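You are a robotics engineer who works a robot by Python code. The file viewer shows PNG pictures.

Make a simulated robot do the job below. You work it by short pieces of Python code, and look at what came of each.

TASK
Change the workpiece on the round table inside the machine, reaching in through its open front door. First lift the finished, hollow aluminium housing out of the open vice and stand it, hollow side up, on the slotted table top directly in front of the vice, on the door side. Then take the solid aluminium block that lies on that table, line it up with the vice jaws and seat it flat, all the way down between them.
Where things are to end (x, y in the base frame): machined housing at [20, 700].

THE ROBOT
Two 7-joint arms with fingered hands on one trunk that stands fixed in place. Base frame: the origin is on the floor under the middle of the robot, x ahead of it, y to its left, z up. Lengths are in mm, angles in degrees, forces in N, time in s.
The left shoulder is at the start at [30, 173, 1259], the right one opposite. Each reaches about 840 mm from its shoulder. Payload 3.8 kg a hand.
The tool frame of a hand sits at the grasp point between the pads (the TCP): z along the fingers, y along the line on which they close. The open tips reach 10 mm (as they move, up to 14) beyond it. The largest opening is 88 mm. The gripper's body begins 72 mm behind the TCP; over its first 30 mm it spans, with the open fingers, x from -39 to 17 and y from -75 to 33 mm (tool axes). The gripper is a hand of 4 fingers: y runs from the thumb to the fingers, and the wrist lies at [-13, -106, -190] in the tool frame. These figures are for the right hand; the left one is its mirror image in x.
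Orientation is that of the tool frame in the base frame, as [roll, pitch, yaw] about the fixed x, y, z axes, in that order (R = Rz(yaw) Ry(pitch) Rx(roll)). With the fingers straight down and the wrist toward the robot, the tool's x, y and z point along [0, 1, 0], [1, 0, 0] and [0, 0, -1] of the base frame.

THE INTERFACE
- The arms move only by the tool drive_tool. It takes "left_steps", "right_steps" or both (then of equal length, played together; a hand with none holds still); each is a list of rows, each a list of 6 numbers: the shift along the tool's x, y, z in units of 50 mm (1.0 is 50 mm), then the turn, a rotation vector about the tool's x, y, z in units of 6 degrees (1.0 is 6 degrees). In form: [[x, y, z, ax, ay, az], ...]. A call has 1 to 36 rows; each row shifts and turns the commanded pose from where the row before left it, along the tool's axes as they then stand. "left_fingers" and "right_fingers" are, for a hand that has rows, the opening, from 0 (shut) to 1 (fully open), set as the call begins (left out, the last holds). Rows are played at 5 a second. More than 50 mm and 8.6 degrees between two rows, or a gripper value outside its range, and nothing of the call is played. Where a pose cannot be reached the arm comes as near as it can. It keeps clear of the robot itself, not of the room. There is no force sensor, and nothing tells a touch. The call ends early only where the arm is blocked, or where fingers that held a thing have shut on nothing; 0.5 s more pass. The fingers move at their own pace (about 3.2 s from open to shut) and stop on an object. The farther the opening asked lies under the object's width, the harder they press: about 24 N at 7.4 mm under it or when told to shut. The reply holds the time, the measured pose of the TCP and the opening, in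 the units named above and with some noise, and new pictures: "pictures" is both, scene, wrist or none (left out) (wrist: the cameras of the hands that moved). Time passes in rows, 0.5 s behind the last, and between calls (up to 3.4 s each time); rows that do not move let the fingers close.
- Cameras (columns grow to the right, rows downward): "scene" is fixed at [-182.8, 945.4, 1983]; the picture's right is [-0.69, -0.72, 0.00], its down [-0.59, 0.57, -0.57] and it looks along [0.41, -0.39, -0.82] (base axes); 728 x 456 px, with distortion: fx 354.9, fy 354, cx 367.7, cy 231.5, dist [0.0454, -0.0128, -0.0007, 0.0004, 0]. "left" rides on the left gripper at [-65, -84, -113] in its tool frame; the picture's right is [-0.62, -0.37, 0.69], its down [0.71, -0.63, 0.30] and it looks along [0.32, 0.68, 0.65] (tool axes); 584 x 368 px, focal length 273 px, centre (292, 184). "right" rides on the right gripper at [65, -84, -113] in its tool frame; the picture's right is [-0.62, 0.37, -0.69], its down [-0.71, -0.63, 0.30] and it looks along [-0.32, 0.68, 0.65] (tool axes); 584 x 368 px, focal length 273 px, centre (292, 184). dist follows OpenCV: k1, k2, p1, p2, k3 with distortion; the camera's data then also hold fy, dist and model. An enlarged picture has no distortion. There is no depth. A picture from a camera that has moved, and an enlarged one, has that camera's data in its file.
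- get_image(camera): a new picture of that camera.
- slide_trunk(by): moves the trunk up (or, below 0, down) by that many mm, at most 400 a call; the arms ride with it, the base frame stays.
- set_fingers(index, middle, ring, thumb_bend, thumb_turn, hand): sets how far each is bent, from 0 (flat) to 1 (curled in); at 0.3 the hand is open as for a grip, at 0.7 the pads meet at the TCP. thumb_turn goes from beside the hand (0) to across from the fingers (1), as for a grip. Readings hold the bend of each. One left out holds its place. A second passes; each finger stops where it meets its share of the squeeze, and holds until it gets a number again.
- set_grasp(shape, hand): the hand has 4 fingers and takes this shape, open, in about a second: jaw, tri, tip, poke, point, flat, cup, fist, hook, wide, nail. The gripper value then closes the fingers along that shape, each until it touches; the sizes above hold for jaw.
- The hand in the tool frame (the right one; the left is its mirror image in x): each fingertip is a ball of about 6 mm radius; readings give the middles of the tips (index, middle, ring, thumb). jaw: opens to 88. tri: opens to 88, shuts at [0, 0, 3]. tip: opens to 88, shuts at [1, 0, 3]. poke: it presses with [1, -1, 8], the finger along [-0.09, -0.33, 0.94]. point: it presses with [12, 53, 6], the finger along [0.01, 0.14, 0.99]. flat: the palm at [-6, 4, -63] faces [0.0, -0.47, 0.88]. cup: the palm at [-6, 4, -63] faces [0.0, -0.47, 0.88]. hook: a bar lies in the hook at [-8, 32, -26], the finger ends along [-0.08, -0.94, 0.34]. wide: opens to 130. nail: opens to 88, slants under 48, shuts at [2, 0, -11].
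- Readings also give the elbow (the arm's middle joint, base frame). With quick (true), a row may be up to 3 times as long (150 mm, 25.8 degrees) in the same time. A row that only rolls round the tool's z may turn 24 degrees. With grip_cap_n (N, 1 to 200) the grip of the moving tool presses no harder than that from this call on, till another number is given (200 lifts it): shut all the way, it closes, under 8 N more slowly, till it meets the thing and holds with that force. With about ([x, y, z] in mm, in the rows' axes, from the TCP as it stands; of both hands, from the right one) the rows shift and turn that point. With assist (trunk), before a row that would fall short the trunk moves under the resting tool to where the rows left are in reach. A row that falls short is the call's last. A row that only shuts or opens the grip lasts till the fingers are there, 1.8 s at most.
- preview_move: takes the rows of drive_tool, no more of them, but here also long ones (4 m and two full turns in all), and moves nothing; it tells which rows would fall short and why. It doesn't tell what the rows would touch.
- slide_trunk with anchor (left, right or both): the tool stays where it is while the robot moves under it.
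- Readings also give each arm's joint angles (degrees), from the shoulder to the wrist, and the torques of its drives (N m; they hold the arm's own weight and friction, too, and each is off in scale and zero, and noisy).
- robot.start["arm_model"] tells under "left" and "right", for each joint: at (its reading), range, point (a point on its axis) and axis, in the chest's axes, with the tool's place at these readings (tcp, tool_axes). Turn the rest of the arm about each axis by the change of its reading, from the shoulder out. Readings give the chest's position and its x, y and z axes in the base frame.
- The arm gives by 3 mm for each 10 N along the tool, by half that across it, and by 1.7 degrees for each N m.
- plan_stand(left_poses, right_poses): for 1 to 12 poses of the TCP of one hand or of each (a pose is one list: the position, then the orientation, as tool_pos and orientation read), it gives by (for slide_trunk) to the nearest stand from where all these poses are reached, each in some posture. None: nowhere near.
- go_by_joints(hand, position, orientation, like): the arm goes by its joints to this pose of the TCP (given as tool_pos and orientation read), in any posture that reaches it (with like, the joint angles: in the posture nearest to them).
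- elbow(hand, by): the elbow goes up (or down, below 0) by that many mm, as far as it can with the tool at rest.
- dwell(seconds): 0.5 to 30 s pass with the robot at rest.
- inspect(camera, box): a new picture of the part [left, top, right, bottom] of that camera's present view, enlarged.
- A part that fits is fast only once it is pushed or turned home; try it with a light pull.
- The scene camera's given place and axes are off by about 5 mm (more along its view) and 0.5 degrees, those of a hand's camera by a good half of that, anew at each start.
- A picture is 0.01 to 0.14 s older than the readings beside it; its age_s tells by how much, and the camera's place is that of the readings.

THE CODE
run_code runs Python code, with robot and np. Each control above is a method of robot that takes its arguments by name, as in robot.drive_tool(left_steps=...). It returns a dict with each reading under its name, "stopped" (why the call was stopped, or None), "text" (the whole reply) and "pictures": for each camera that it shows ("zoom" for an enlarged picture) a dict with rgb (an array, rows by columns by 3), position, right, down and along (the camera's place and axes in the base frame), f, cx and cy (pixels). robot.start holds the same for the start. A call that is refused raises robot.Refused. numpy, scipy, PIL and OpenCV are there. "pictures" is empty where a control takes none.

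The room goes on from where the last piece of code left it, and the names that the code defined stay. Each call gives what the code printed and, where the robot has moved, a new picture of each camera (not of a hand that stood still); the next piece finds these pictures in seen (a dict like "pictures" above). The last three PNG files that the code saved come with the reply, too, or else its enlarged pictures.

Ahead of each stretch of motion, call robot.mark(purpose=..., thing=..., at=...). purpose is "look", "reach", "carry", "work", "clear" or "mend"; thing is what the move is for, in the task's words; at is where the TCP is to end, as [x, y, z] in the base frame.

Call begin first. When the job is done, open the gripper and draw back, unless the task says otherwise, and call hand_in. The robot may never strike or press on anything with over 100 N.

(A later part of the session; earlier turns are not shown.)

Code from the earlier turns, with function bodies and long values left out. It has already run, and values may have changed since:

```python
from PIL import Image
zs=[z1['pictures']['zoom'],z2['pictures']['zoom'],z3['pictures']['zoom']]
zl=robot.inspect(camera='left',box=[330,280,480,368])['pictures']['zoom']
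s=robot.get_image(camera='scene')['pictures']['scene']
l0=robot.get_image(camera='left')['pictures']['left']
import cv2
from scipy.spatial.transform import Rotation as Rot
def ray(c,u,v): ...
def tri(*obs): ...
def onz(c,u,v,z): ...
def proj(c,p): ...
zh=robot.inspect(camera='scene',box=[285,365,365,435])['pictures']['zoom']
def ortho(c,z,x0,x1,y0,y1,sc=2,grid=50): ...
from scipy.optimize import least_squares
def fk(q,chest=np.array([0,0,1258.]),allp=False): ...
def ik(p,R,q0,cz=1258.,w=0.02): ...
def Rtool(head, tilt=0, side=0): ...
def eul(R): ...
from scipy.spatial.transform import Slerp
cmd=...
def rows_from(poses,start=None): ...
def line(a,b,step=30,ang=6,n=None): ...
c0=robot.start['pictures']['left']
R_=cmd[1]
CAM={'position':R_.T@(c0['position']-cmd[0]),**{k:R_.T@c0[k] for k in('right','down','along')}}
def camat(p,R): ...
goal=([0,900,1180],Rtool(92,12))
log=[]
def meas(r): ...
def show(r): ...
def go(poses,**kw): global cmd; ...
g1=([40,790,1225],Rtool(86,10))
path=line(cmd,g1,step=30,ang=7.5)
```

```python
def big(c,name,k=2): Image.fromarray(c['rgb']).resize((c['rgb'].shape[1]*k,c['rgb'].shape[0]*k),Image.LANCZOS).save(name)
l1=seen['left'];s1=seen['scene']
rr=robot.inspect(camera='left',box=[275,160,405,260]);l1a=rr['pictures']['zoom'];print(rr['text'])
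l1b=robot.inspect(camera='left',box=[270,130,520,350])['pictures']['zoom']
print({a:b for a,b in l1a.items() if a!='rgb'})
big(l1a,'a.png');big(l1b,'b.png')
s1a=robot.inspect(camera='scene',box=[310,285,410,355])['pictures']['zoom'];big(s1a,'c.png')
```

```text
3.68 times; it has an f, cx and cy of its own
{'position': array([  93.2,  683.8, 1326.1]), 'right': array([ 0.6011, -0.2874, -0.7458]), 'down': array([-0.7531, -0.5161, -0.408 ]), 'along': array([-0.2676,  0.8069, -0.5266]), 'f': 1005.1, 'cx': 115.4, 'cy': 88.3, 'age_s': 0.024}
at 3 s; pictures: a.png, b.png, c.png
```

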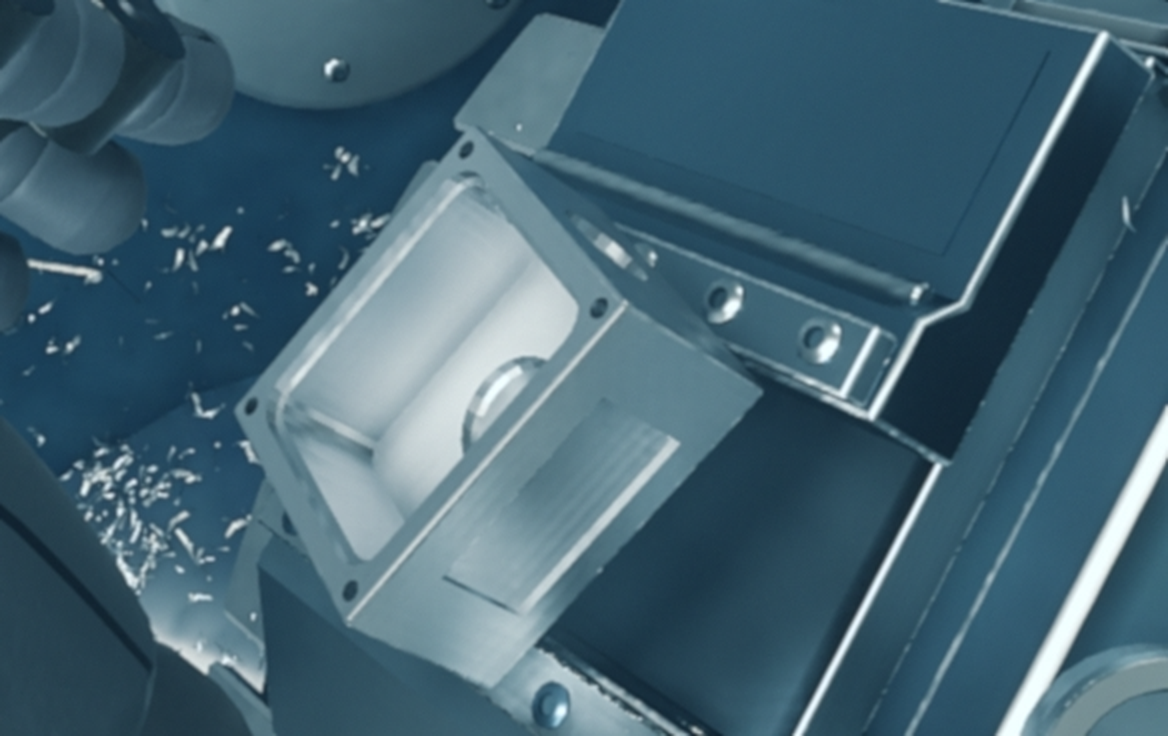

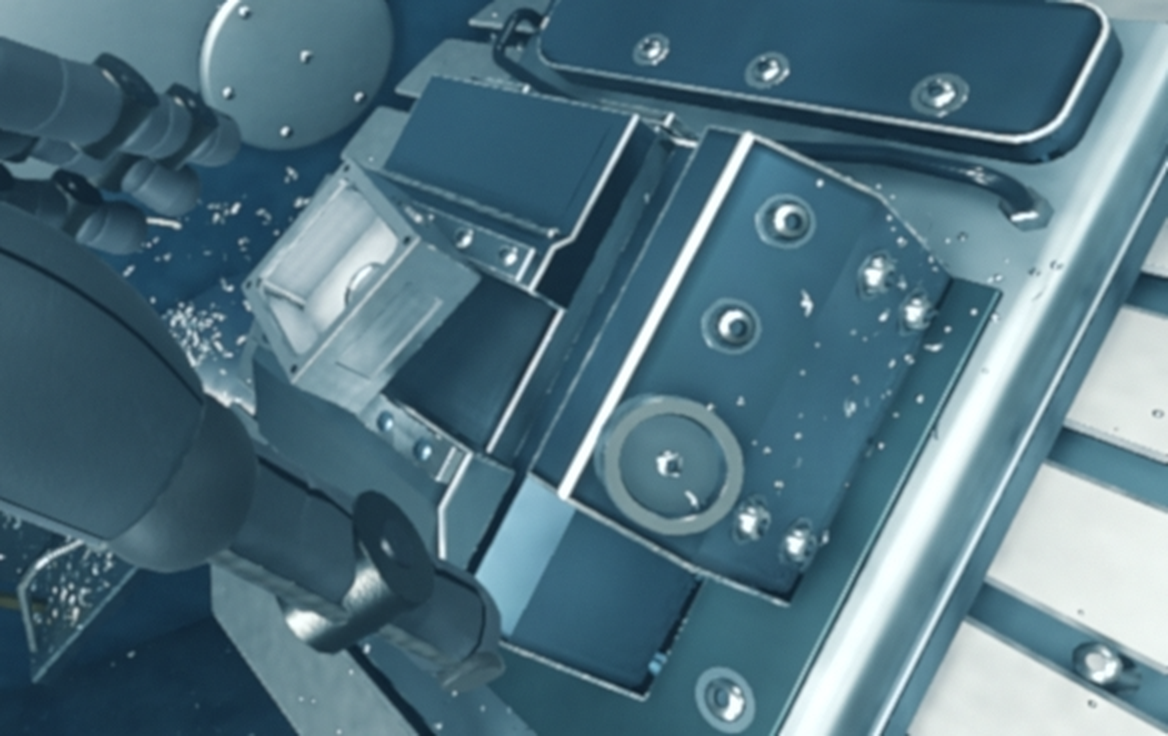

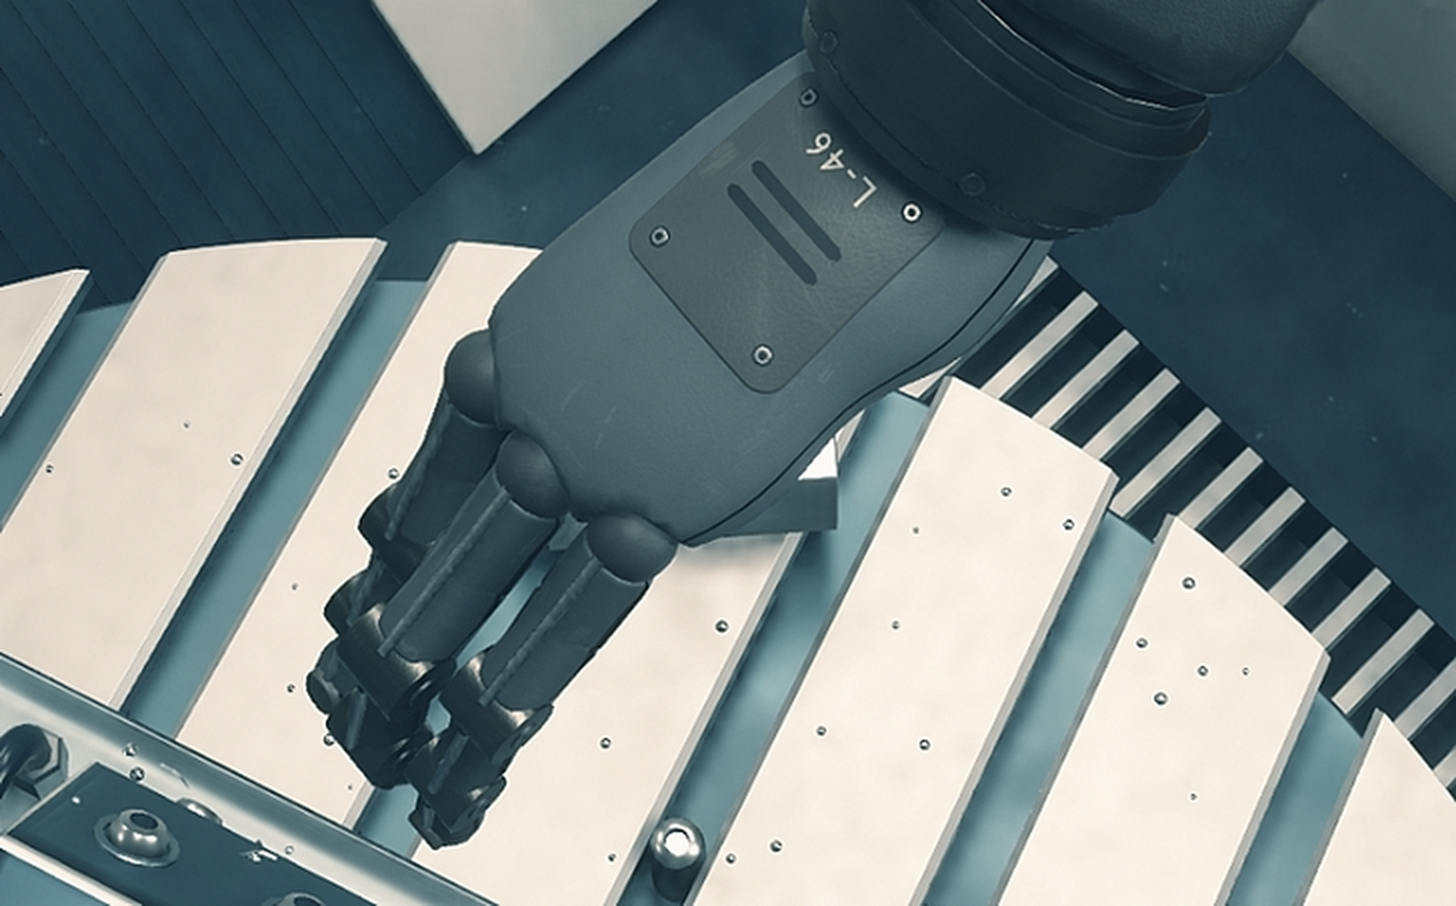

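```python
def h(c,u,v,k=2): return (c,(u+.5)/k-.5,(v+.5)/k-.5)
F={
'ha':[h(zh,631,205),h(l1a,598,307)],'hb':[h(zh,872,470),h(l1a,350,590)],'hc':[h(zh,646,716),h(l1a,251,405)],'hd':[h(zh,404,437),h(l1a,466,149)],
'jp1':[h(zh,621,162),h(l1a,818,340)],'jm2':[h(zh,938,420),h(l1a,549,703)],'jm1':[h(zh,993,307),h(l1b,423,451)],
'ball':[(zs[2],339,422),h(l1b,1098,663)],
'cv1':[(zs[1],179,39),h(l1b,938,92)],'cv2':[(zs[1],116,141),h(l1b,766,68)],'cv3':[(zs[1],52,239),h(l1b,650,48)],
'bb':[(zs[1],539,190),h(l1b,723,698)],
'dr1':[(zs[2],306,428),h(l1b,1081,611)],'dr2':[(zs[2],365,429),h(l1b,1092,703)],
'A':[(zs[2],265,129),(zl,197,194)],'B':[(zs[2],410,120),(zl,355,224)],'D':[(zs[2],271,248),(zl,193,340)],
'dr3':[(zs[2],230,172),(zl,192,196)],'dr4':[(zs[2],197,237),(zl,159,260)],
'hbb':[h(zh,921,510),h(l1a,489,690)],
'jpc':[h(zh,678,137),h(l1a,843,394)],
'fl':[h(zh,700,186),h(l1a,935,463)],
}
for k,v in F.items(): print(k,tri(*v))
```

```text
ha (array([  29.6,  901.3, 1117.5]), [1.2, 1.2])
hb (array([ -31. ,  899.5, 1118.4]), [2.0, 2.0])
hc (array([ -33. ,  950.4, 1117.6]), [1.9, 1.9])
hd (array([  27.8,  952.6, 1116.2]), [1.1, 1.1])
jp1 (array([  44.6,  896. , 1083.3]), [0.9, 0.9])
jm2 (array([ -27.2,  884. , 1084.5]), [2.0, 2.0])
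jm1 (array([ -20.3,  864.3, 1083.9]), [1.5, 1.5])
ball (array([ 63.9, 757.1, 921.5]), [1.5, 1.5])
cv1 (array([182.1, 895.9, 975.1]), [0.8, 0.8])
cv2 (array([160.6, 958.6, 973.6]), [0.5, 0.5])
cv3 (array([ 142.9, 1016.7,  971.7]), [0.2, 0.2])
bb (array([-27.9, 797.5, 960. ]), [2.3, 2.3])
dr1 (array([ 72.4, 769.4, 920.8]), [1.3, 1.3])
dr2 (array([ 53.7, 750.7, 920.5]), [1.7, 1.7])
A (array([179.8, 691. , 943.8]), [3.8, 3.8])
B (array([136.4, 637.8, 944. ]), [2.3, 2.3])
D (array([135.7, 728.1, 943.3]), [2.4, 2.4])
dr3 (array([187.8, 709.9, 909.3]), [3.1, 3.1])
dr4 (array([174.8, 742.8, 908.1]), [2.9, 2.9])
hbb (array([ -35.9,  895.6, 1083.7]), [1.9, 1.9])
jpc (array([  41.4,  885.9, 1082.3]), [1.3, 1.3])
fl (array([  39. ,  886.7, 1053.7]), [1.5, 1.5])
at 3 s; pictures: none, as the robot has not moved
```

```python
F.update({'m1':[h(s,683,592),h(l0,888,468)],'m2':[h(s,753,532),h(l0,1013,367)],'m3':[h(s,566,421),h(l0,671,279)],'m4':[h(s,577,426),h(l0,686,278)]})
F.pop('fl')
def is_scene(c): return abs(c['position'][2]-1983)<1
def corr(c,x):
    d=x[:6] if is_scene(c) else x[6:12]
    M=np.stack([c['right'],c['down'],c['along']],1)
    M2=M@Rot.from_rotvec(np.radians(d[3:])).as_matrix()
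    o=dict(c);o['position']=c['position']+M@d[:3];o['right'],o['down'],o['along']=M2.T
    return o
def BA(F,levels,extra=None,verbose=True):
    ks=list(F);P0=np.array([tri(*F[k])[0] for k in ks])
    def f(x):
        P=dict(zip(ks,x[12:].reshape(-1,3)));res=list(x[:12]/np.array([4,4,7,.4,.4,.4,2.5,2.5,4,.25,.25,.25]))
        cc={}
        for k in ks:
            for c,u,v in F[k]:
                if id(c) not in cc: cc[id(c)]=corr(c,x)
                res+=list((proj(cc[id(c)],P[k])-[u,v])/(1.0 if c['f']>500 else .6))
        for g in levels:
            z=np.array([P[k][2] for k in g]);res+=list((z-z.mean())/.2)
        if extra: res+=list(extra(P,x))
        return np.array(res)
    r=least_squares(f,np.r_[np.zeros(12),P0.ravel()])
    C=np.sqrt(np.diag(np.linalg.inv(r.jac.T@r.jac)))
    P=dict(zip(ks,r.x[12:].reshape(-1,3)))
    if verbose:
        print('cost',r.cost,len(r.fun)-len(r.x),r.x[:12].round(2),C[:12].round(2))
        for i,k in enumerate(ks): print(k,P[k].round(1),C[12+3*i:15+3*i].round(1),[np.linalg.norm(proj(corr(c,r.x),P[k])-[u,v]).round(1).item() for c,u,v in F[k]])
    return r.x[:12],P
levels=[['ha','hb','hc','hd'],['cv1','cv2','cv3'],['dr1','dr2','dr3','dr4'],['A','B','D'],['jm1','jm2'],['m1','m2']]
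X,P=BA(F,levels)
t1=robot.inspect(camera='left',box=[230,145,310,215])['pictures']['zoom']
t2=robot.inspect(camera='left',box=[310,280,390,345])['pictures']['zoom']
def drawtips(c,r,name,x=None):
    im=np.array(Image.fromarray(c['rgb']).resize((c['rgb'].shape[1]*2,c['rgb'].shape[0]*2),Image.LANCZOS))
    p,R=meas(r)
    for cc,col in ((c,(255,0,0)),(corr(c,X),(0,255,0))):
        for t in r['left_fingertips']:
            w=p+R@t;uv=proj(cc,w)*2+.5;rad=6*2*c['f']/((w-cc['position'])@cc['along'])
            cv2.circle(im,tuple(int(a) for a in uv),int(rad),col,1)
    Image.fromarray(im).save(name)
drawtips(t1,log[-1],'a.png');drawtips(t2,log[-1],'b.png');drawtips(s1a,log[-1],'c.png')
```

```text
cost 20.3576639441609 43 [-1.68 -1.86  0.72 -0.69  0.07  0.2  -1.47  3.16  0.2  -0.03 -0.11 -0.15] [2.69 2.88 6.09 0.16 0.16 0.23 2.08 1.64 2.33 0.19 0.17 0.15]
ha [  25.1  907.4 1112.1] [1.2 2.9 3.9] [0.8, 1.0]
hb [ -36.4  905.5 1112.3] [1.2 2.8 3.9] [0.9, 1.5]
hc [ -38.3  956.8 1112.3] [1.4 3.3 3.9] [0.7, 1.3]
hd [  23.3  958.9 1112. ] [1.3 3.3 3.9] [0.9, 1.7]
jp1 [  40.3  902.5 1075.8] [1.2 2.9 4.2] [0.4, 0.3]
jm2 [ -32.6  890.  1077.3] [1.2 2.7 4.2] [0.5, 0.7]
jm1 [ -25.7  870.  1077.2] [1.1 2.6 4.2] [1.2, 0.9]
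ball [ 60.4 761.6 899.8] [0.9 1.8 6.5] [0.2, 0.1]
cv1 [180.8 903.1 962.7] [2.  3.1 5.3] [0.4, 0.1]
cv2 [158.5 966.7 962.7] [1.9 3.7 5.3] [0.2, 0.1]
cv3 [ 140.2 1025.1  962.7] [2.  4.2 5.3] [0.1, 0.1]
bb [-33.9 802.8 946.2] [1.  2.1 5.7] [0.0, 0.0]
dr1 [ 69.2 774.4 898.9] [1.  2.  6.4] [0.4, 0.2]
dr2 [ 49.8 755.  898.9] [0.9 1.8 6.4] [0.1, 0.0]
A [178.  698.1 933.5] [1.8 1.5 6.1] [2.0, 1.5]
B [134.6 644.4 933.4] [1.4 1.1 6.1] [1.7, 1.1]
D [133.6 735.6 933.5] [1.4 1.7 6.1] [0.6, 0.6]
dr3 [186.2 717.3 898.9] [1.8 1.7 6.4] [0.1, 0.1]
dr4 [172.8 750.4 898.9] [1.7 1.9 6.4] [0.4, 0.4]
hbb [ -41.5  901.6 1077.2] [1.2 2.8 4.2] [0.3, 0.3]
jpc [  37.1  892.3 1074.5] [1.1 2.8 4.2] [0.8, 0.6]
m1 [393.7 564.1 434.8] [ 6.2  2.7 17.3] [0.4, 0.3]
m2 [392.5 329.3 434.8] [ 6.2  4.5 17.3] [0.6, 0.3]
m3 [732.3 565.4 775.4] [ 9.   3.4 10.4] [0.7, 0.6]
m4 [721.7 549.2 758.2] [ 9.1  3.3 10.8] [0.1, 0.0]
at 3 s; pictures: a.png, b.png, c.png
```

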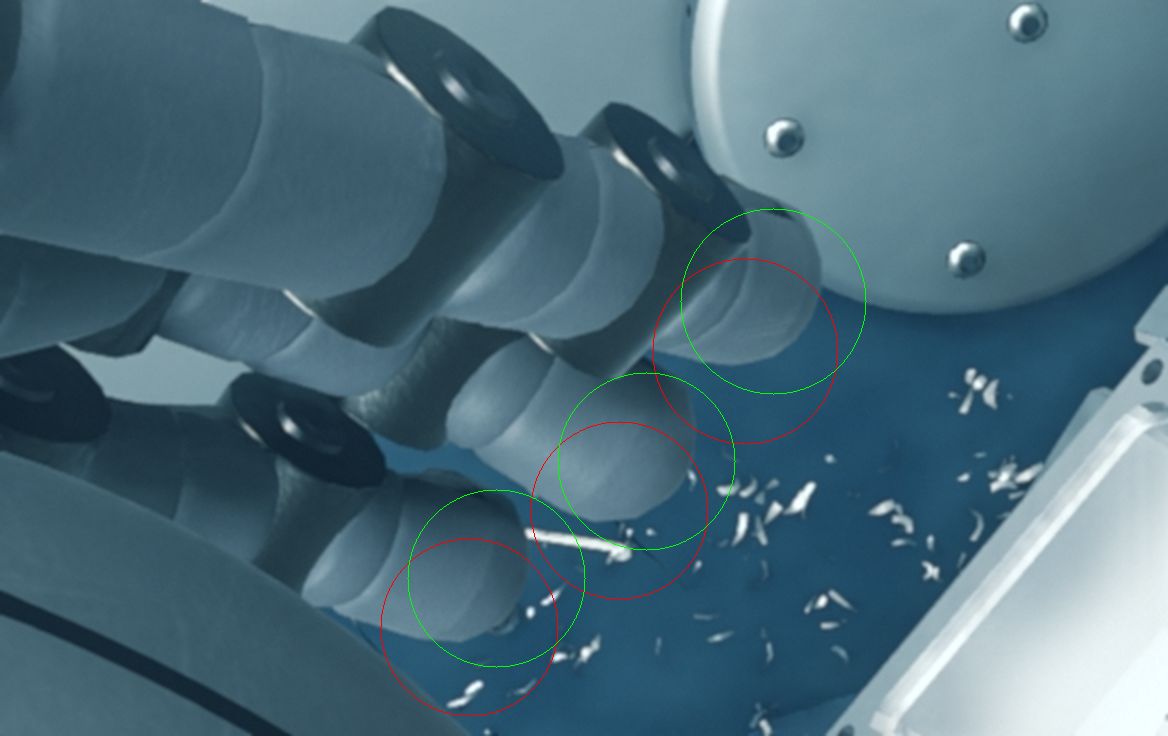

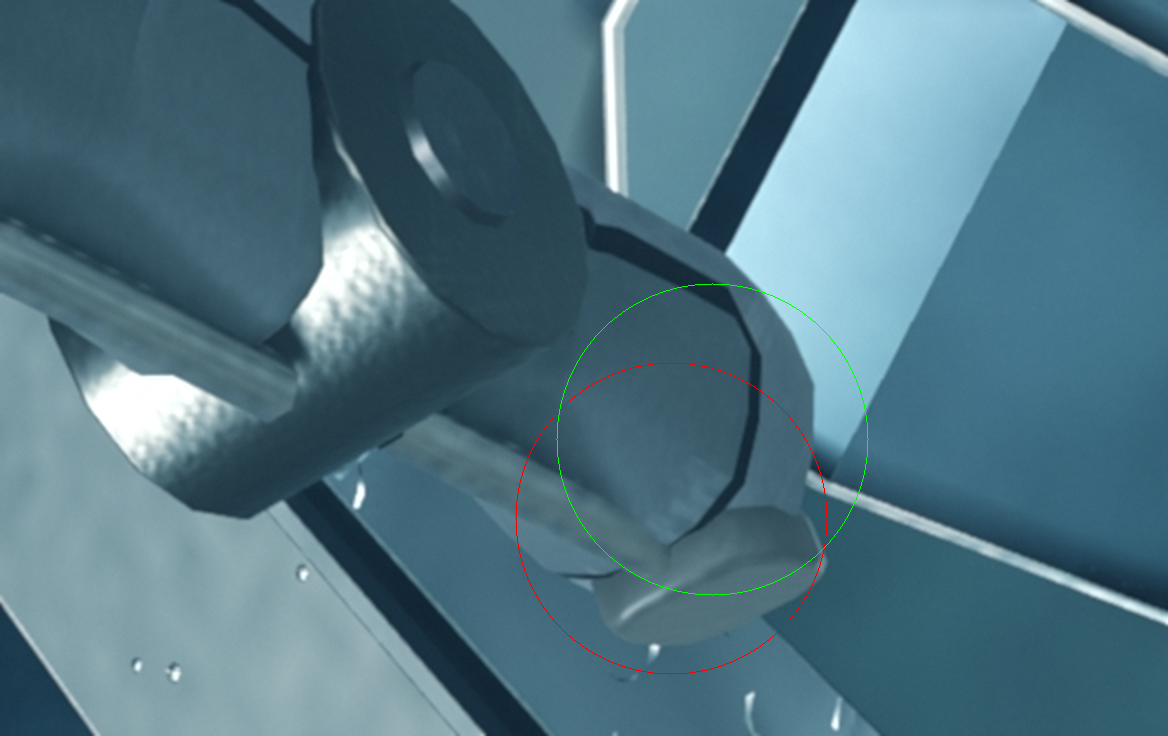

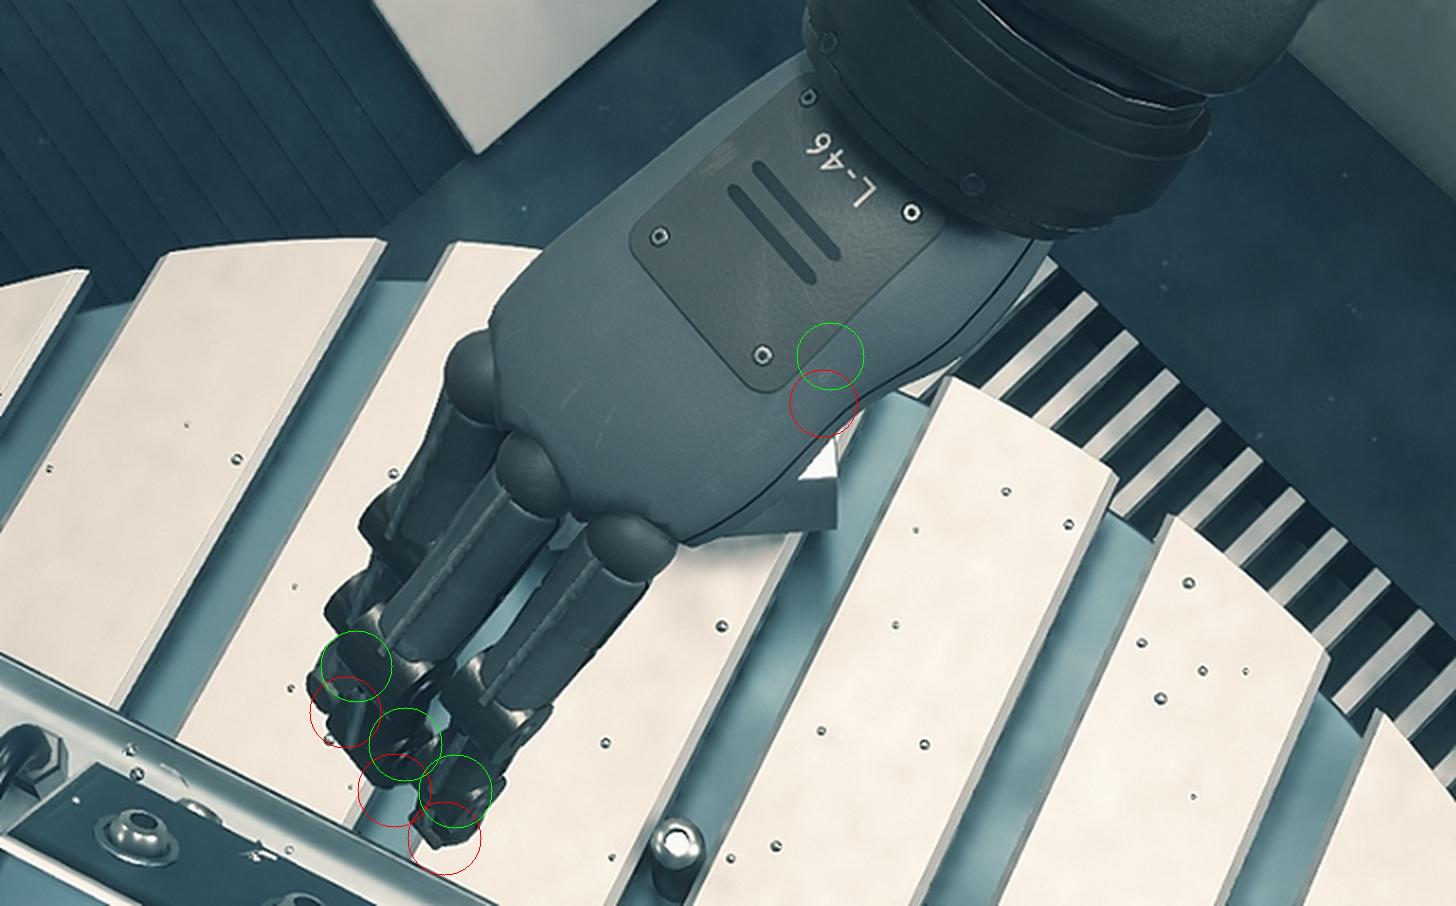

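```python
p1,R1=meas(log[-1]);tips1=p1+np.array(log[-1]['left_fingertips'])@R1.T
TI=[(h(t1,738,283),0,10),(h(t1,610,440),1,10),(h(t1,445,560),2,10),(h(t2,670,430),3,20),(h(s1a,445,810),2,6),(h(s1a,392,755),1,6),(h(s1a,342,680),0,6)]
def extra(P,x):
    o=[]
    for (c,u,v),i,sg in TI: o+=list((proj(corr(c,x),tips1[i])-[u,v])/sg)
    return o
X,P=BA(F,levels,extra)
hc=np.mean([P[k] for k in('ha','hb','hc','hd')],0);d=P['hd']-P['ha']+P['hc']-P['hb'];hh=np.degrees(np.arctan2(d[1],d[0]));print(hc,hh)
rr=robot.get_image(camera='left');print(rr['text'],rr['pictures']['left']['position'],l1['position'])
print(robot.preview_move(left_steps=[[0,0,0,0,0,0]])['text'])
Rg=Rtool(hh,12)
print(robot.preview_move(left_steps=rows_from([(hc+[4,-8,45],Rg),(hc+[4,0,-17],Rg)]))['text'])
```

```text
cost 23.273708075386466 57 [-1.73 -1.99  8.39 -0.78  0.17  0.32  0.5   4.68  1.08  0.05 -0.07 -0.02] [2.17 2.55 4.02 0.15 0.13 0.21 0.81 0.78 1.21 0.17 0.16 0.11]
ha [  25.8  904.9 1111.3] [0.7 1.2 1.3] [0.8, 1.0]
hb [ -35.3  903.2 1111.6] [0.8 1.2 1.3] [1.0, 1.5]
hc [ -37.   954.2 1111.6] [0.9 1.4 1.3] [0.7, 1.3]
hd [  24.1  956.  1111.3] [0.8 1.4 1.3] [0.9, 1.7]
jp1 [  40.8  900.  1075.4] [0.7 1.2 1.5] [0.4, 0.3]
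jm2 [ -31.6  887.9 1076.9] [0.7 1.2 1.5] [0.6, 0.7]
jm1 [ -24.8  867.9 1076.7] [0.7 1.1 1.5] [1.0, 0.8]
ball [ 60.1 760.3 900.6] [0.6 0.9 3.2] [0.3, 0.2]
cv1 [180.1 900.4 962.8] [1.3 1.5 2.2] [0.2, 0.1]
cv2 [158.2 963.6 962.9] [1.3 1.8 2.2] [0.4, 0.2]
cv3 [ 140.1 1021.7  962.9] [1.4 2.1 2.2] [0.3, 0.2]
bb [-33.3 801.3 946.7] [0.7 1.  2.5] [0.1, 0.0]
dr1 [ 68.9 772.9 899.8] [0.7 1.  2.9] [0.4, 0.2]
dr2 [ 49.6 753.7 899.8] [0.6 0.9 2.9] [0.2, 0.1]
A [176.7 696.9 934.1] [1.  0.9 2.7] [2.0, 1.6]
B [133.3 643.6 934.1] [0.8 0.8 2.7] [1.6, 1.1]
D [132.6 734.3 934.1] [0.9 0.9 2.7] [0.6, 0.6]
dr3 [184.8 715.9 899.8] [1.1 1.  2.9] [0.2, 0.1]
dr4 [171.6 748.8 899.8] [1.1 1.1 2.9] [0.3, 0.3]
hbb [ -40.4  899.4 1076.8] [0.8 1.2 1.5] [0.2, 0.2]
jpc [  37.6  889.9 1074.1] [0.7 1.2 1.5] [0.8, 0.6]
m1 [390.7 563.5 437. ] [ 5.3  2.5 14.1] [0.4, 0.3]
m2 [388.9 330.  437. ] [ 5.3  4.2 14.1] [0.6, 0.3]
m3 [726.4 563.7 776.9] [7.2 3.  7.8] [0.6, 0.5]
m4 [715.9 547.6 759.8] [7.3 3.  8.2] [0.2, 0.1]
[  -5.61176321  929.58545133 1111.44344151] 91.90381885654779
taken [  93.2  683.8 1326.1] [  93.2  683.8 1326.1]
every row is in reach
left fingertips at the last pose, as now bent (base frame): [[47.0, 838.0, 1232.0], [34.0, 840.0, 1231.0], [20.0, 841.0, 1234.0], [36.0, 741.0, 1215.0]]
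every row is in reach
left fingertips at the last pose, as now bent (base frame): [[1.0, 978.0, 1103.0], [-13.0, 979.0, 1102.0], [-27.0, 978.0, 1105.0], [-1.0, 881.0, 1083.0]]
at 3 s; pictures: scene
```

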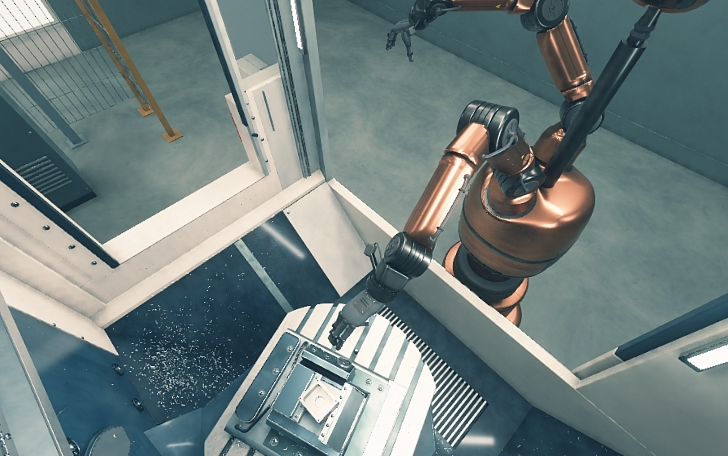

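```python
from scipy.interpolate import make_interp_spline
def smooth(way,step=28,ang=6,rad=25,n=None):
    # rounded polyline through poses, eased at both ends
    way=[(np.array(p,float),R) for p,R in way]
    L=[0]
    for (a,Ra),(b,Rb) in zip(way,way[1:]):
        L.append(L[-1]+max(np.linalg.norm(b-a),np.degrees(Rot.from_matrix(Ra.T@Rb).magnitude())*step/ang,1e-3))
    L=np.array(L);Pw=np.array([w[0] for w in way]);sl=Slerp(L,Rot.from_matrix([w[1] for w in way]))
    n=n or int(np.ceil(L[-1]/step))+2
    v=np.ones(n)
    if n>=5: v[0]=.45;v[1]=.85;v[-1]=.25;v[-2]=.6
    elif n>=3: v[0]=.7;v[-1]=.5
    S=np.cumsum(v)/v.sum()*L[-1];out=[]
    for s_ in S:
        s_=min(s_,L[-1]);w=min(rad,s_,L[-1]-s_);ss=np.linspace(s_-w,s_+w,15)
        out.append((np.array([np.interp(ss,L,Pw[:,k]).mean() for k in range(3)]),sl(s_).as_matrix()))
    return out
pre=(hc+[4,-3,32],Rg)
path=smooth([cmd,(hc+[6,-15,58],Rg),pre],step=26,rad=20)
print(robot.preview_move(left_steps=rows_from(path))['text'])
robot.mark(purpose='reach',thing='machined housing',at=(hc+[4,0,-17]).round().tolist())
r=go(path)
```

```text
every row is in reach
left fingertips at the last pose, as now bent (base frame): [[1.0, 975.0, 1152.0], [-13.0, 976.0, 1151.0], [-27.0, 975.0, 1154.0], [-1.0, 878.0, 1132.0]]
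cmd [  -1.6  926.6 1143.4] [ 168.     0.  -178.1]
stopped None
clock 6.0
left_tool_pos [-3.3, 924.8, 1146.4]
left_orientation [168.0, -0.2, -177.9]
left_opening 88.0
left_bend [0.3, 0.3, 0.3, 0.3, 0.97]
left_fingertips [[-4.7, 49.0, 2.1], [10.2, 50.1, 3.7], [22.5, 49.6, -0.2], [0.0, -49.8, 1.5]]
left_joint angles [81.6, 51.8, -42.4, 35.7, 55.6, 33.0, -24.0]
left_joint torques [0.43, -16.41, -2.43, -4.69, 0.18, -0.5, 0.1]
left_elbow [46.7, 488.0, 1333.5]
chest position [-0.2, -0.4, 1258.1]
tips base [[-0.3, 973.3, 1154.5], [-15.3, 974.2, 1153.2], [-27.5, 972.4, 1157.0], [-1.6, 876.4, 1134.6]]
at 6 s; pictures: scene, left
```

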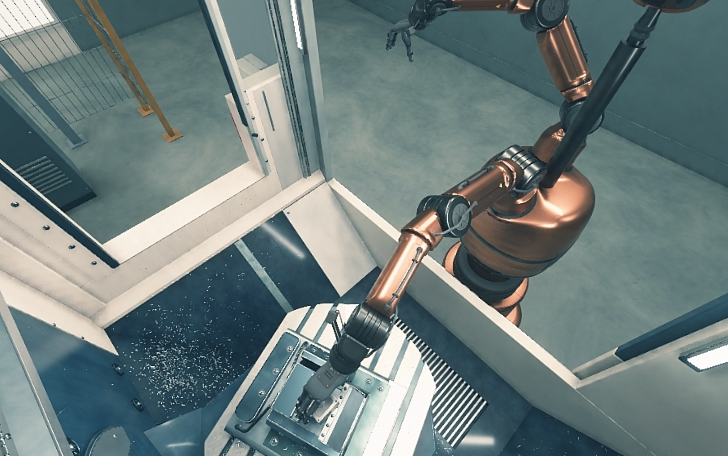

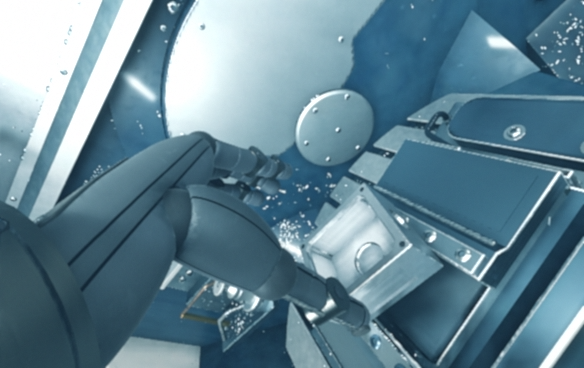

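```python
l2=seen['left']
l2a=robot.inspect(camera='left',box=[290,170,510,310])['pictures']['zoom'];big(l2a,'a.png')
l2b=robot.inspect(camera='left',box=[330,235,530,368])['pictures']['zoom'];big(l2b,'b.png')
s2a=robot.inspect(camera='scene',box=[285,365,365,435])['pictures']['zoom'];drawtips(s2a,log[-1],'c.png')
for k in ('ha','hb','hc','hd','jp1','jpc'): print(k,proj(corr(l2a,X),P[k])*2+.5)
for k in ('jm1','jm2','jp1'): print(k,proj(corr(l2b,X),P[k])*2+.5)
print(proj(corr(l2,X),P['cv3']))
```

```text
ha [585.89015852 384.79363198]
hb [179.67381971 728.20539854]
hc [ 70.40343692 397.66346441]
hd [373.28065903  93.84627069]
jp1 [909.55865673 440.32700945]
jpc [956.48810389 541.44889405]
jm1 [413.83809533 758.70876637]
jm2 [274.63235904 583.28111264]
jp1 [760.77085512 103.81017   ]
[513.67896191 130.33193374]
at 6 s; pictures: a.png, b.png, c.png
```

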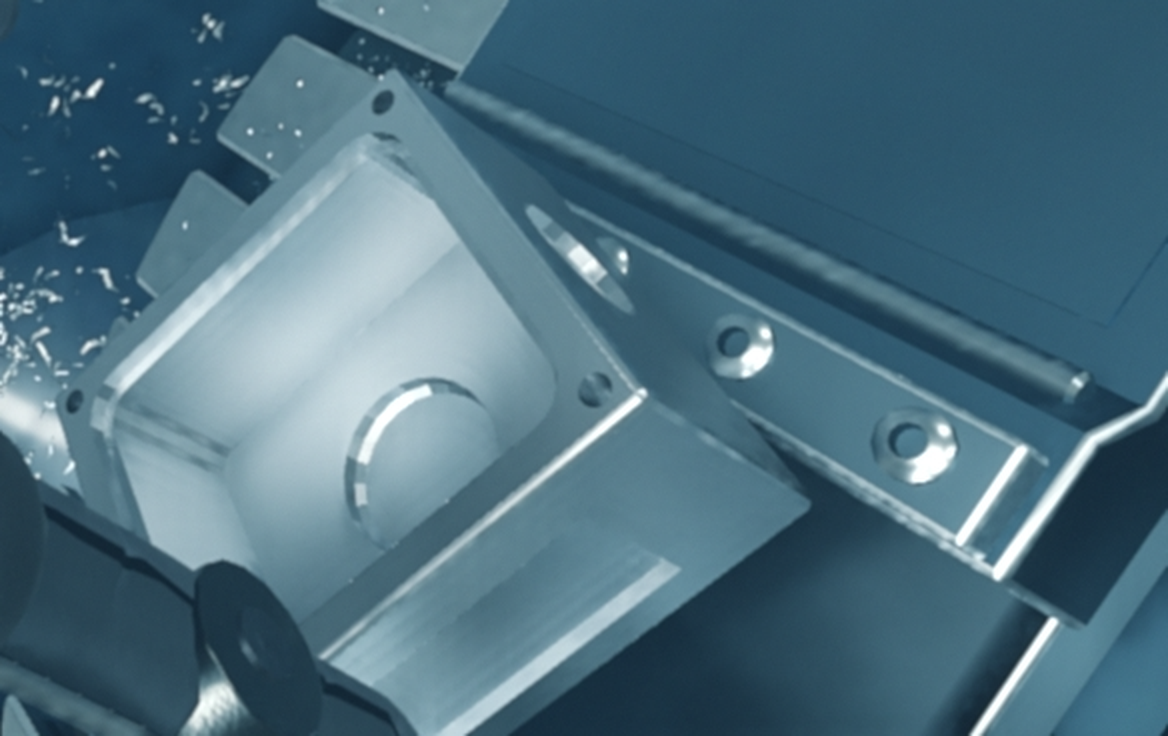

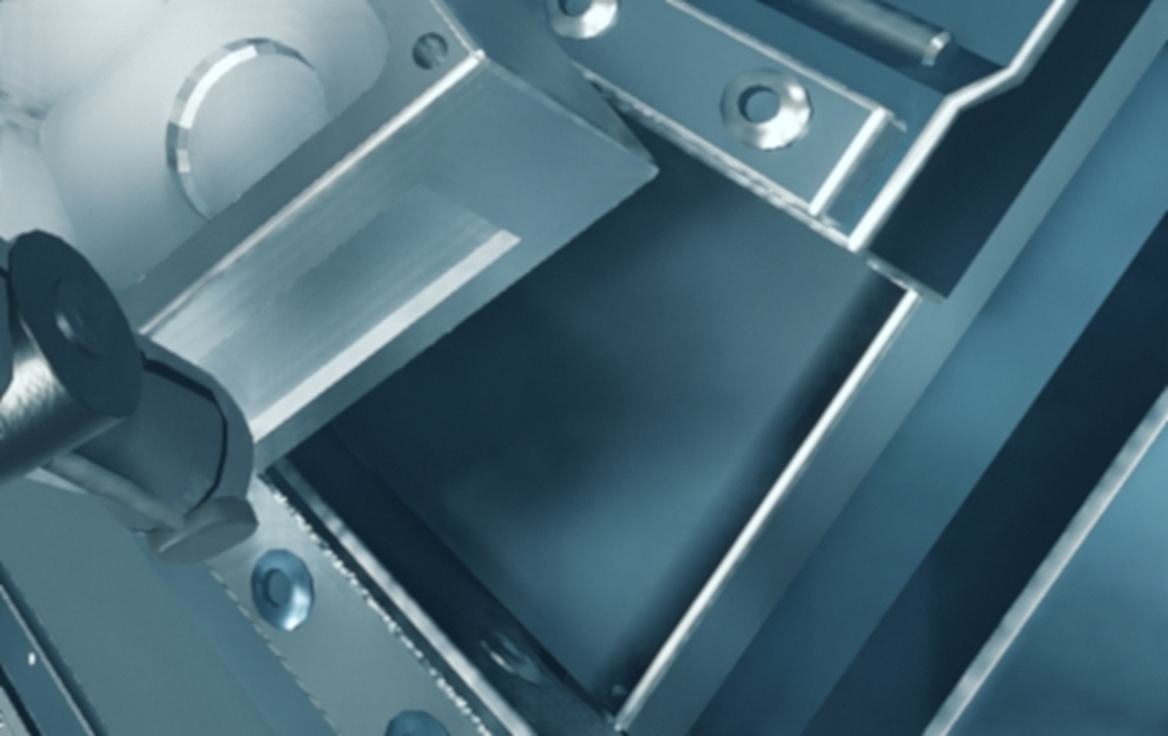

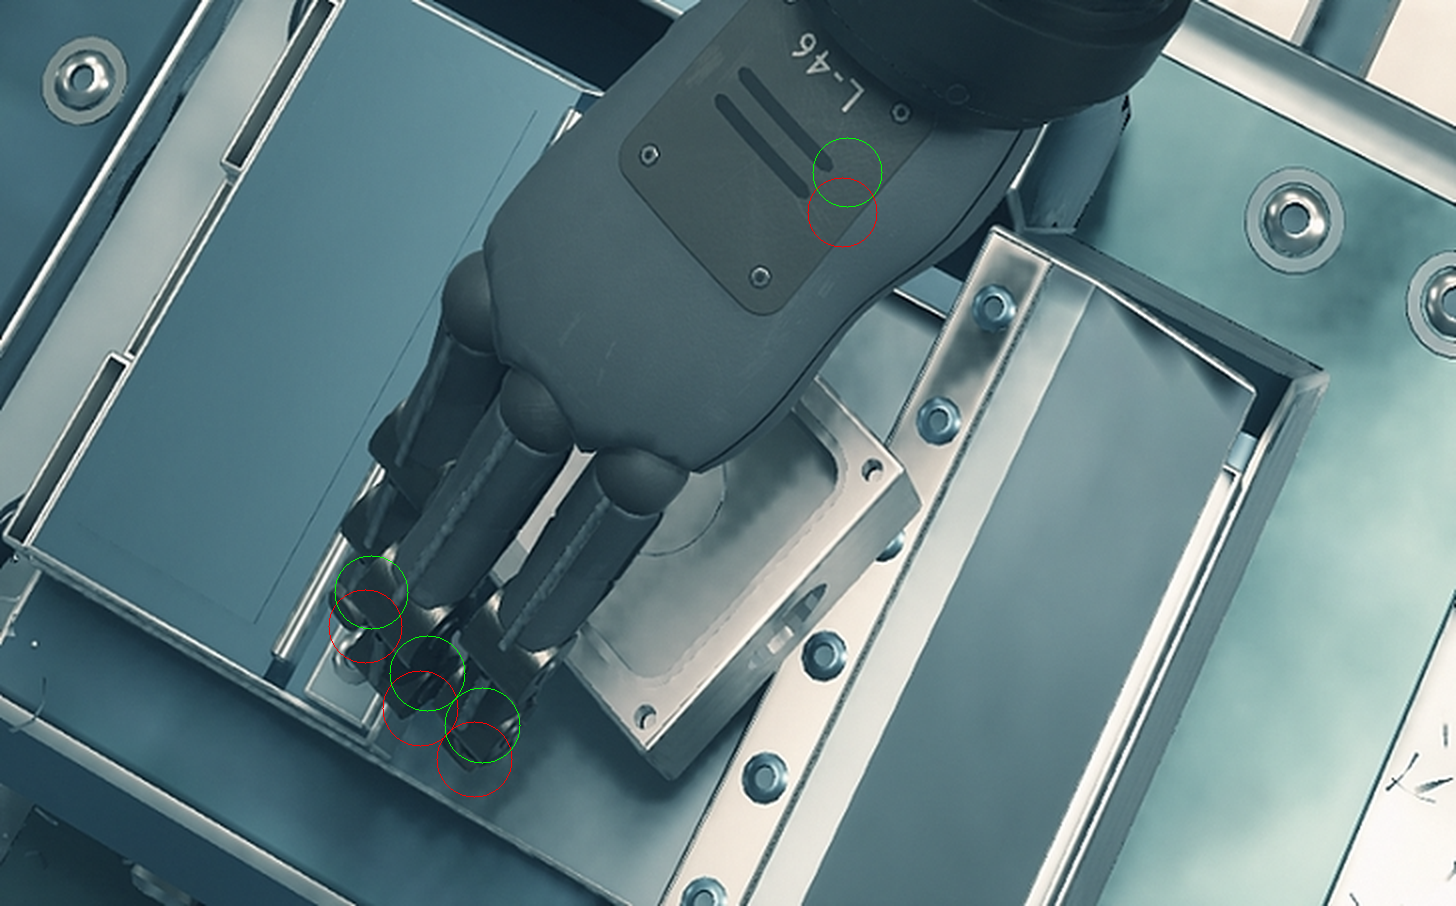

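```python
F['ha'].append(h(l2a,595,389));F['hc'].append(h(l2a,74,401));F['hd'].append(h(l2a,383,102));F['jp1'].append(h(l2a,908,440));F['jm2'].append(h(l2b,275,587));F['jpc'].append(h(l2a,959,544));F['cv3'].append((l2,513.3,131.8))
X,P=BA(F,levels,extra)
hc=np.mean([P[k] for k in('ha','hb','hc','hd')],0);print(hc)
gp=(hc+[5,1.5,-19.5],Rg)
r=go(smooth([cmd,gp],n=5),left_fingers=0.9)
```

```text
cost 33.10353884097074 71 [-1.7  -3.32  8.6  -0.93  0.12  0.23 -0.05  4.15  2.62 -0.12  0.07 -0.08] [2.01 2.36 2.26 0.13 0.11 0.15 0.67 0.61 0.84 0.07 0.05 0.1 ]
ha [  25.4  905.8 1109.9] [0.6 0.9 1. ] [0.9, 0.2, 0.7]
hb [ -35.9  904.1 1110.2] [0.6 0.8 1. ] [1.3, 2.1]
hc [ -37.6  955.1 1110.1] [0.7 0.9 1. ] [0.7, 1.6, 0.2]
hd [  23.6  956.7 1109.7] [0.6 1.  1. ] [1.9, 0.4, 2.1]
jp1 [  40.2  901.3 1074.4] [0.5 0.9 1.2] [0.7, 1.3, 1.0]
jm2 [ -32.3  888.7 1075.8] [0.6 0.8 1.1] [0.6, 0.7, 0.6]
jm1 [ -25.3  868.8 1075.7] [0.6 0.8 1.1] [1.0, 0.8]
ball [ 59.9 761.1 897. ] [0.5 0.8 2.5] [0.3, 0.1]
cv1 [180.1 901.9 960.4] [0.7 1.2 1.8] [0.5, 0.2]
cv2 [157.9 965.2 960.5] [0.7 1.4 1.8] [0.3, 0.2]
cv3 [ 139.4 1023.2  960.4] [0.7 1.5 1.8] [0.7, 0.2, 0.6]
bb [-34.  802.1 944.3] [0.6 0.8 2. ] [0.0, 0.0]
dr1 [ 68.7 773.8 896.5] [0.5 0.8 2.3] [0.4, 0.2]
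dr2 [ 49.4 754.5 896.5] [0.5 0.8 2.3] [0.2, 0.1]
A [176.7 697.9 931.4] [0.7 0.8 2.2] [2.0, 1.6]
B [133.3 644.4 931.3] [0.6 0.6 2.2] [1.6, 1.1]
D [132.5 735.3 931.4] [0.6 0.8 2.2] [0.6, 0.6]
dr3 [184.8 717.  896.5] [0.7 0.8 2.3] [0.3, 0.3]
dr4 [171.5 750.  896.5] [0.7 0.9 2.3] [0.1, 0.2]
hbb [ -40.9  900.3 1075.5] [0.6 0.8 1.2] [0.1, 0.1]
jpc [  37.1  891.  1072.9] [0.5 0.8 1.2] [1.0, 0.6, 0.2]
m1 [392.  564.3 426.8] [ 4.6  1.8 12.3] [0.5, 0.3]
m2 [390.6 329.  426.8] [ 4.7  2.8 12.3] [0.7, 0.4]
m3 [728.6 565.2 771.4] [6.5 2.  7.3] [0.5, 0.4]
m4 [718.1 549.  754.1] [6.6 2.  7.6] [0.2, 0.2]
[  -6.13020735  930.43548342 1109.9822834 ]
cmd [  -1.1  931.9 1090.5] [ 168.     0.  -178.1]
stopped None
clock 7.7
left_tool_pos [-1.9, 932.8, 1090.3]
left_orientation [168.0, -0.2, -177.9]
left_opening 81.1
left_bend [0.33, 0.34, 0.34, 0.33, 0.98]
left_fingertips [[-5.6, 45.0, 3.9], [8.9, 45.2, 3.8], [22.7, 46.8, 0.1], [-0.4, -46.2, 3.2]]
left_joint angles [83.9, 58.8, -40.6, 30.6, 56.2, 29.8, -23.1]
left_joint torques [-0.31, -17.55, -1.81, -4.27, 0.31, -0.66, 0.04]
left_elbow [40.2, 495.4, 1296.9]
chest position [-0.2, -0.3, 1258.1]
tips base [[2.1, 977.8, 1095.8], [-12.4, 977.4, 1096.0], [-26.2, 977.7, 1100.0], [0.1, 888.3, 1077.6]]
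at 8 s; pictures: scene, left
```

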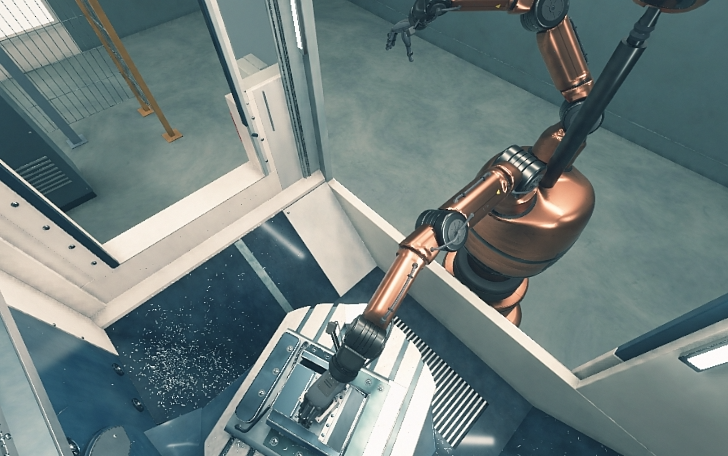

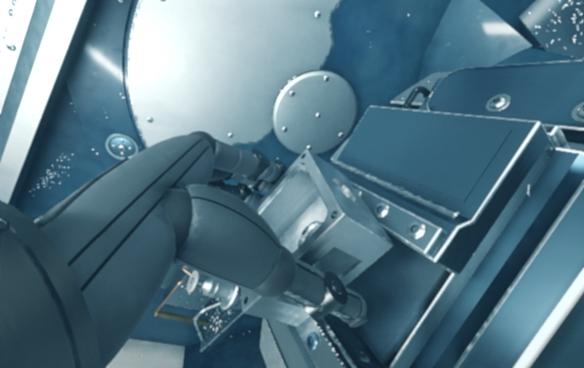

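```python
l3=seen['left']
gp=(cmd[0]+[0,-3,5.5],Rg)
r=go([gp]*7,left_fingers=0.0)
l4a=robot.inspect(camera='left',box=[220,135,420,335])['pictures']['zoom'];big(l4a,'a.png')
s4a=robot.inspect(camera='scene',box=[285,365,365,435])['pictures']['zoom'];big(s4a,'b.png')
```

```text
cmd [  -1.1  928.9 1096. ] [ 168.     0.  -178.1]
stopped None
clock 9.5
left_tool_pos [-2.2, 931.3, 1098.0]
left_orientation [167.9, -0.1, -178.0]
left_opening 61.3
left_bend [0.37, 0.46, 0.45, 0.47, 0.99]
left_fingertips [[-5.1, 38.2, 5.1], [9.6, 32.5, 2.2], [22.8, 33.8, 0.1], [-0.8, -35.6, 2.7]]
left_joint angles [83.0, 57.0, -39.9, 33.3, 56.4, 29.2, -24.6]
left_joint torques [0.63, -16.27, -1.87, -3.97, 0.12, -0.25, -0.01]
left_elbow [41.6, 493.4, 1304.4]
chest position [-0.2, -0.2, 1258.1]
tips base [[1.6, 969.9, 1101.0], [-12.9, 963.2, 1102.7], [-26.1, 963.6, 1105.0], [-0.2, 897.1, 1087.9]]
at 9 s; pictures: scene, left, a.png, b.png
```

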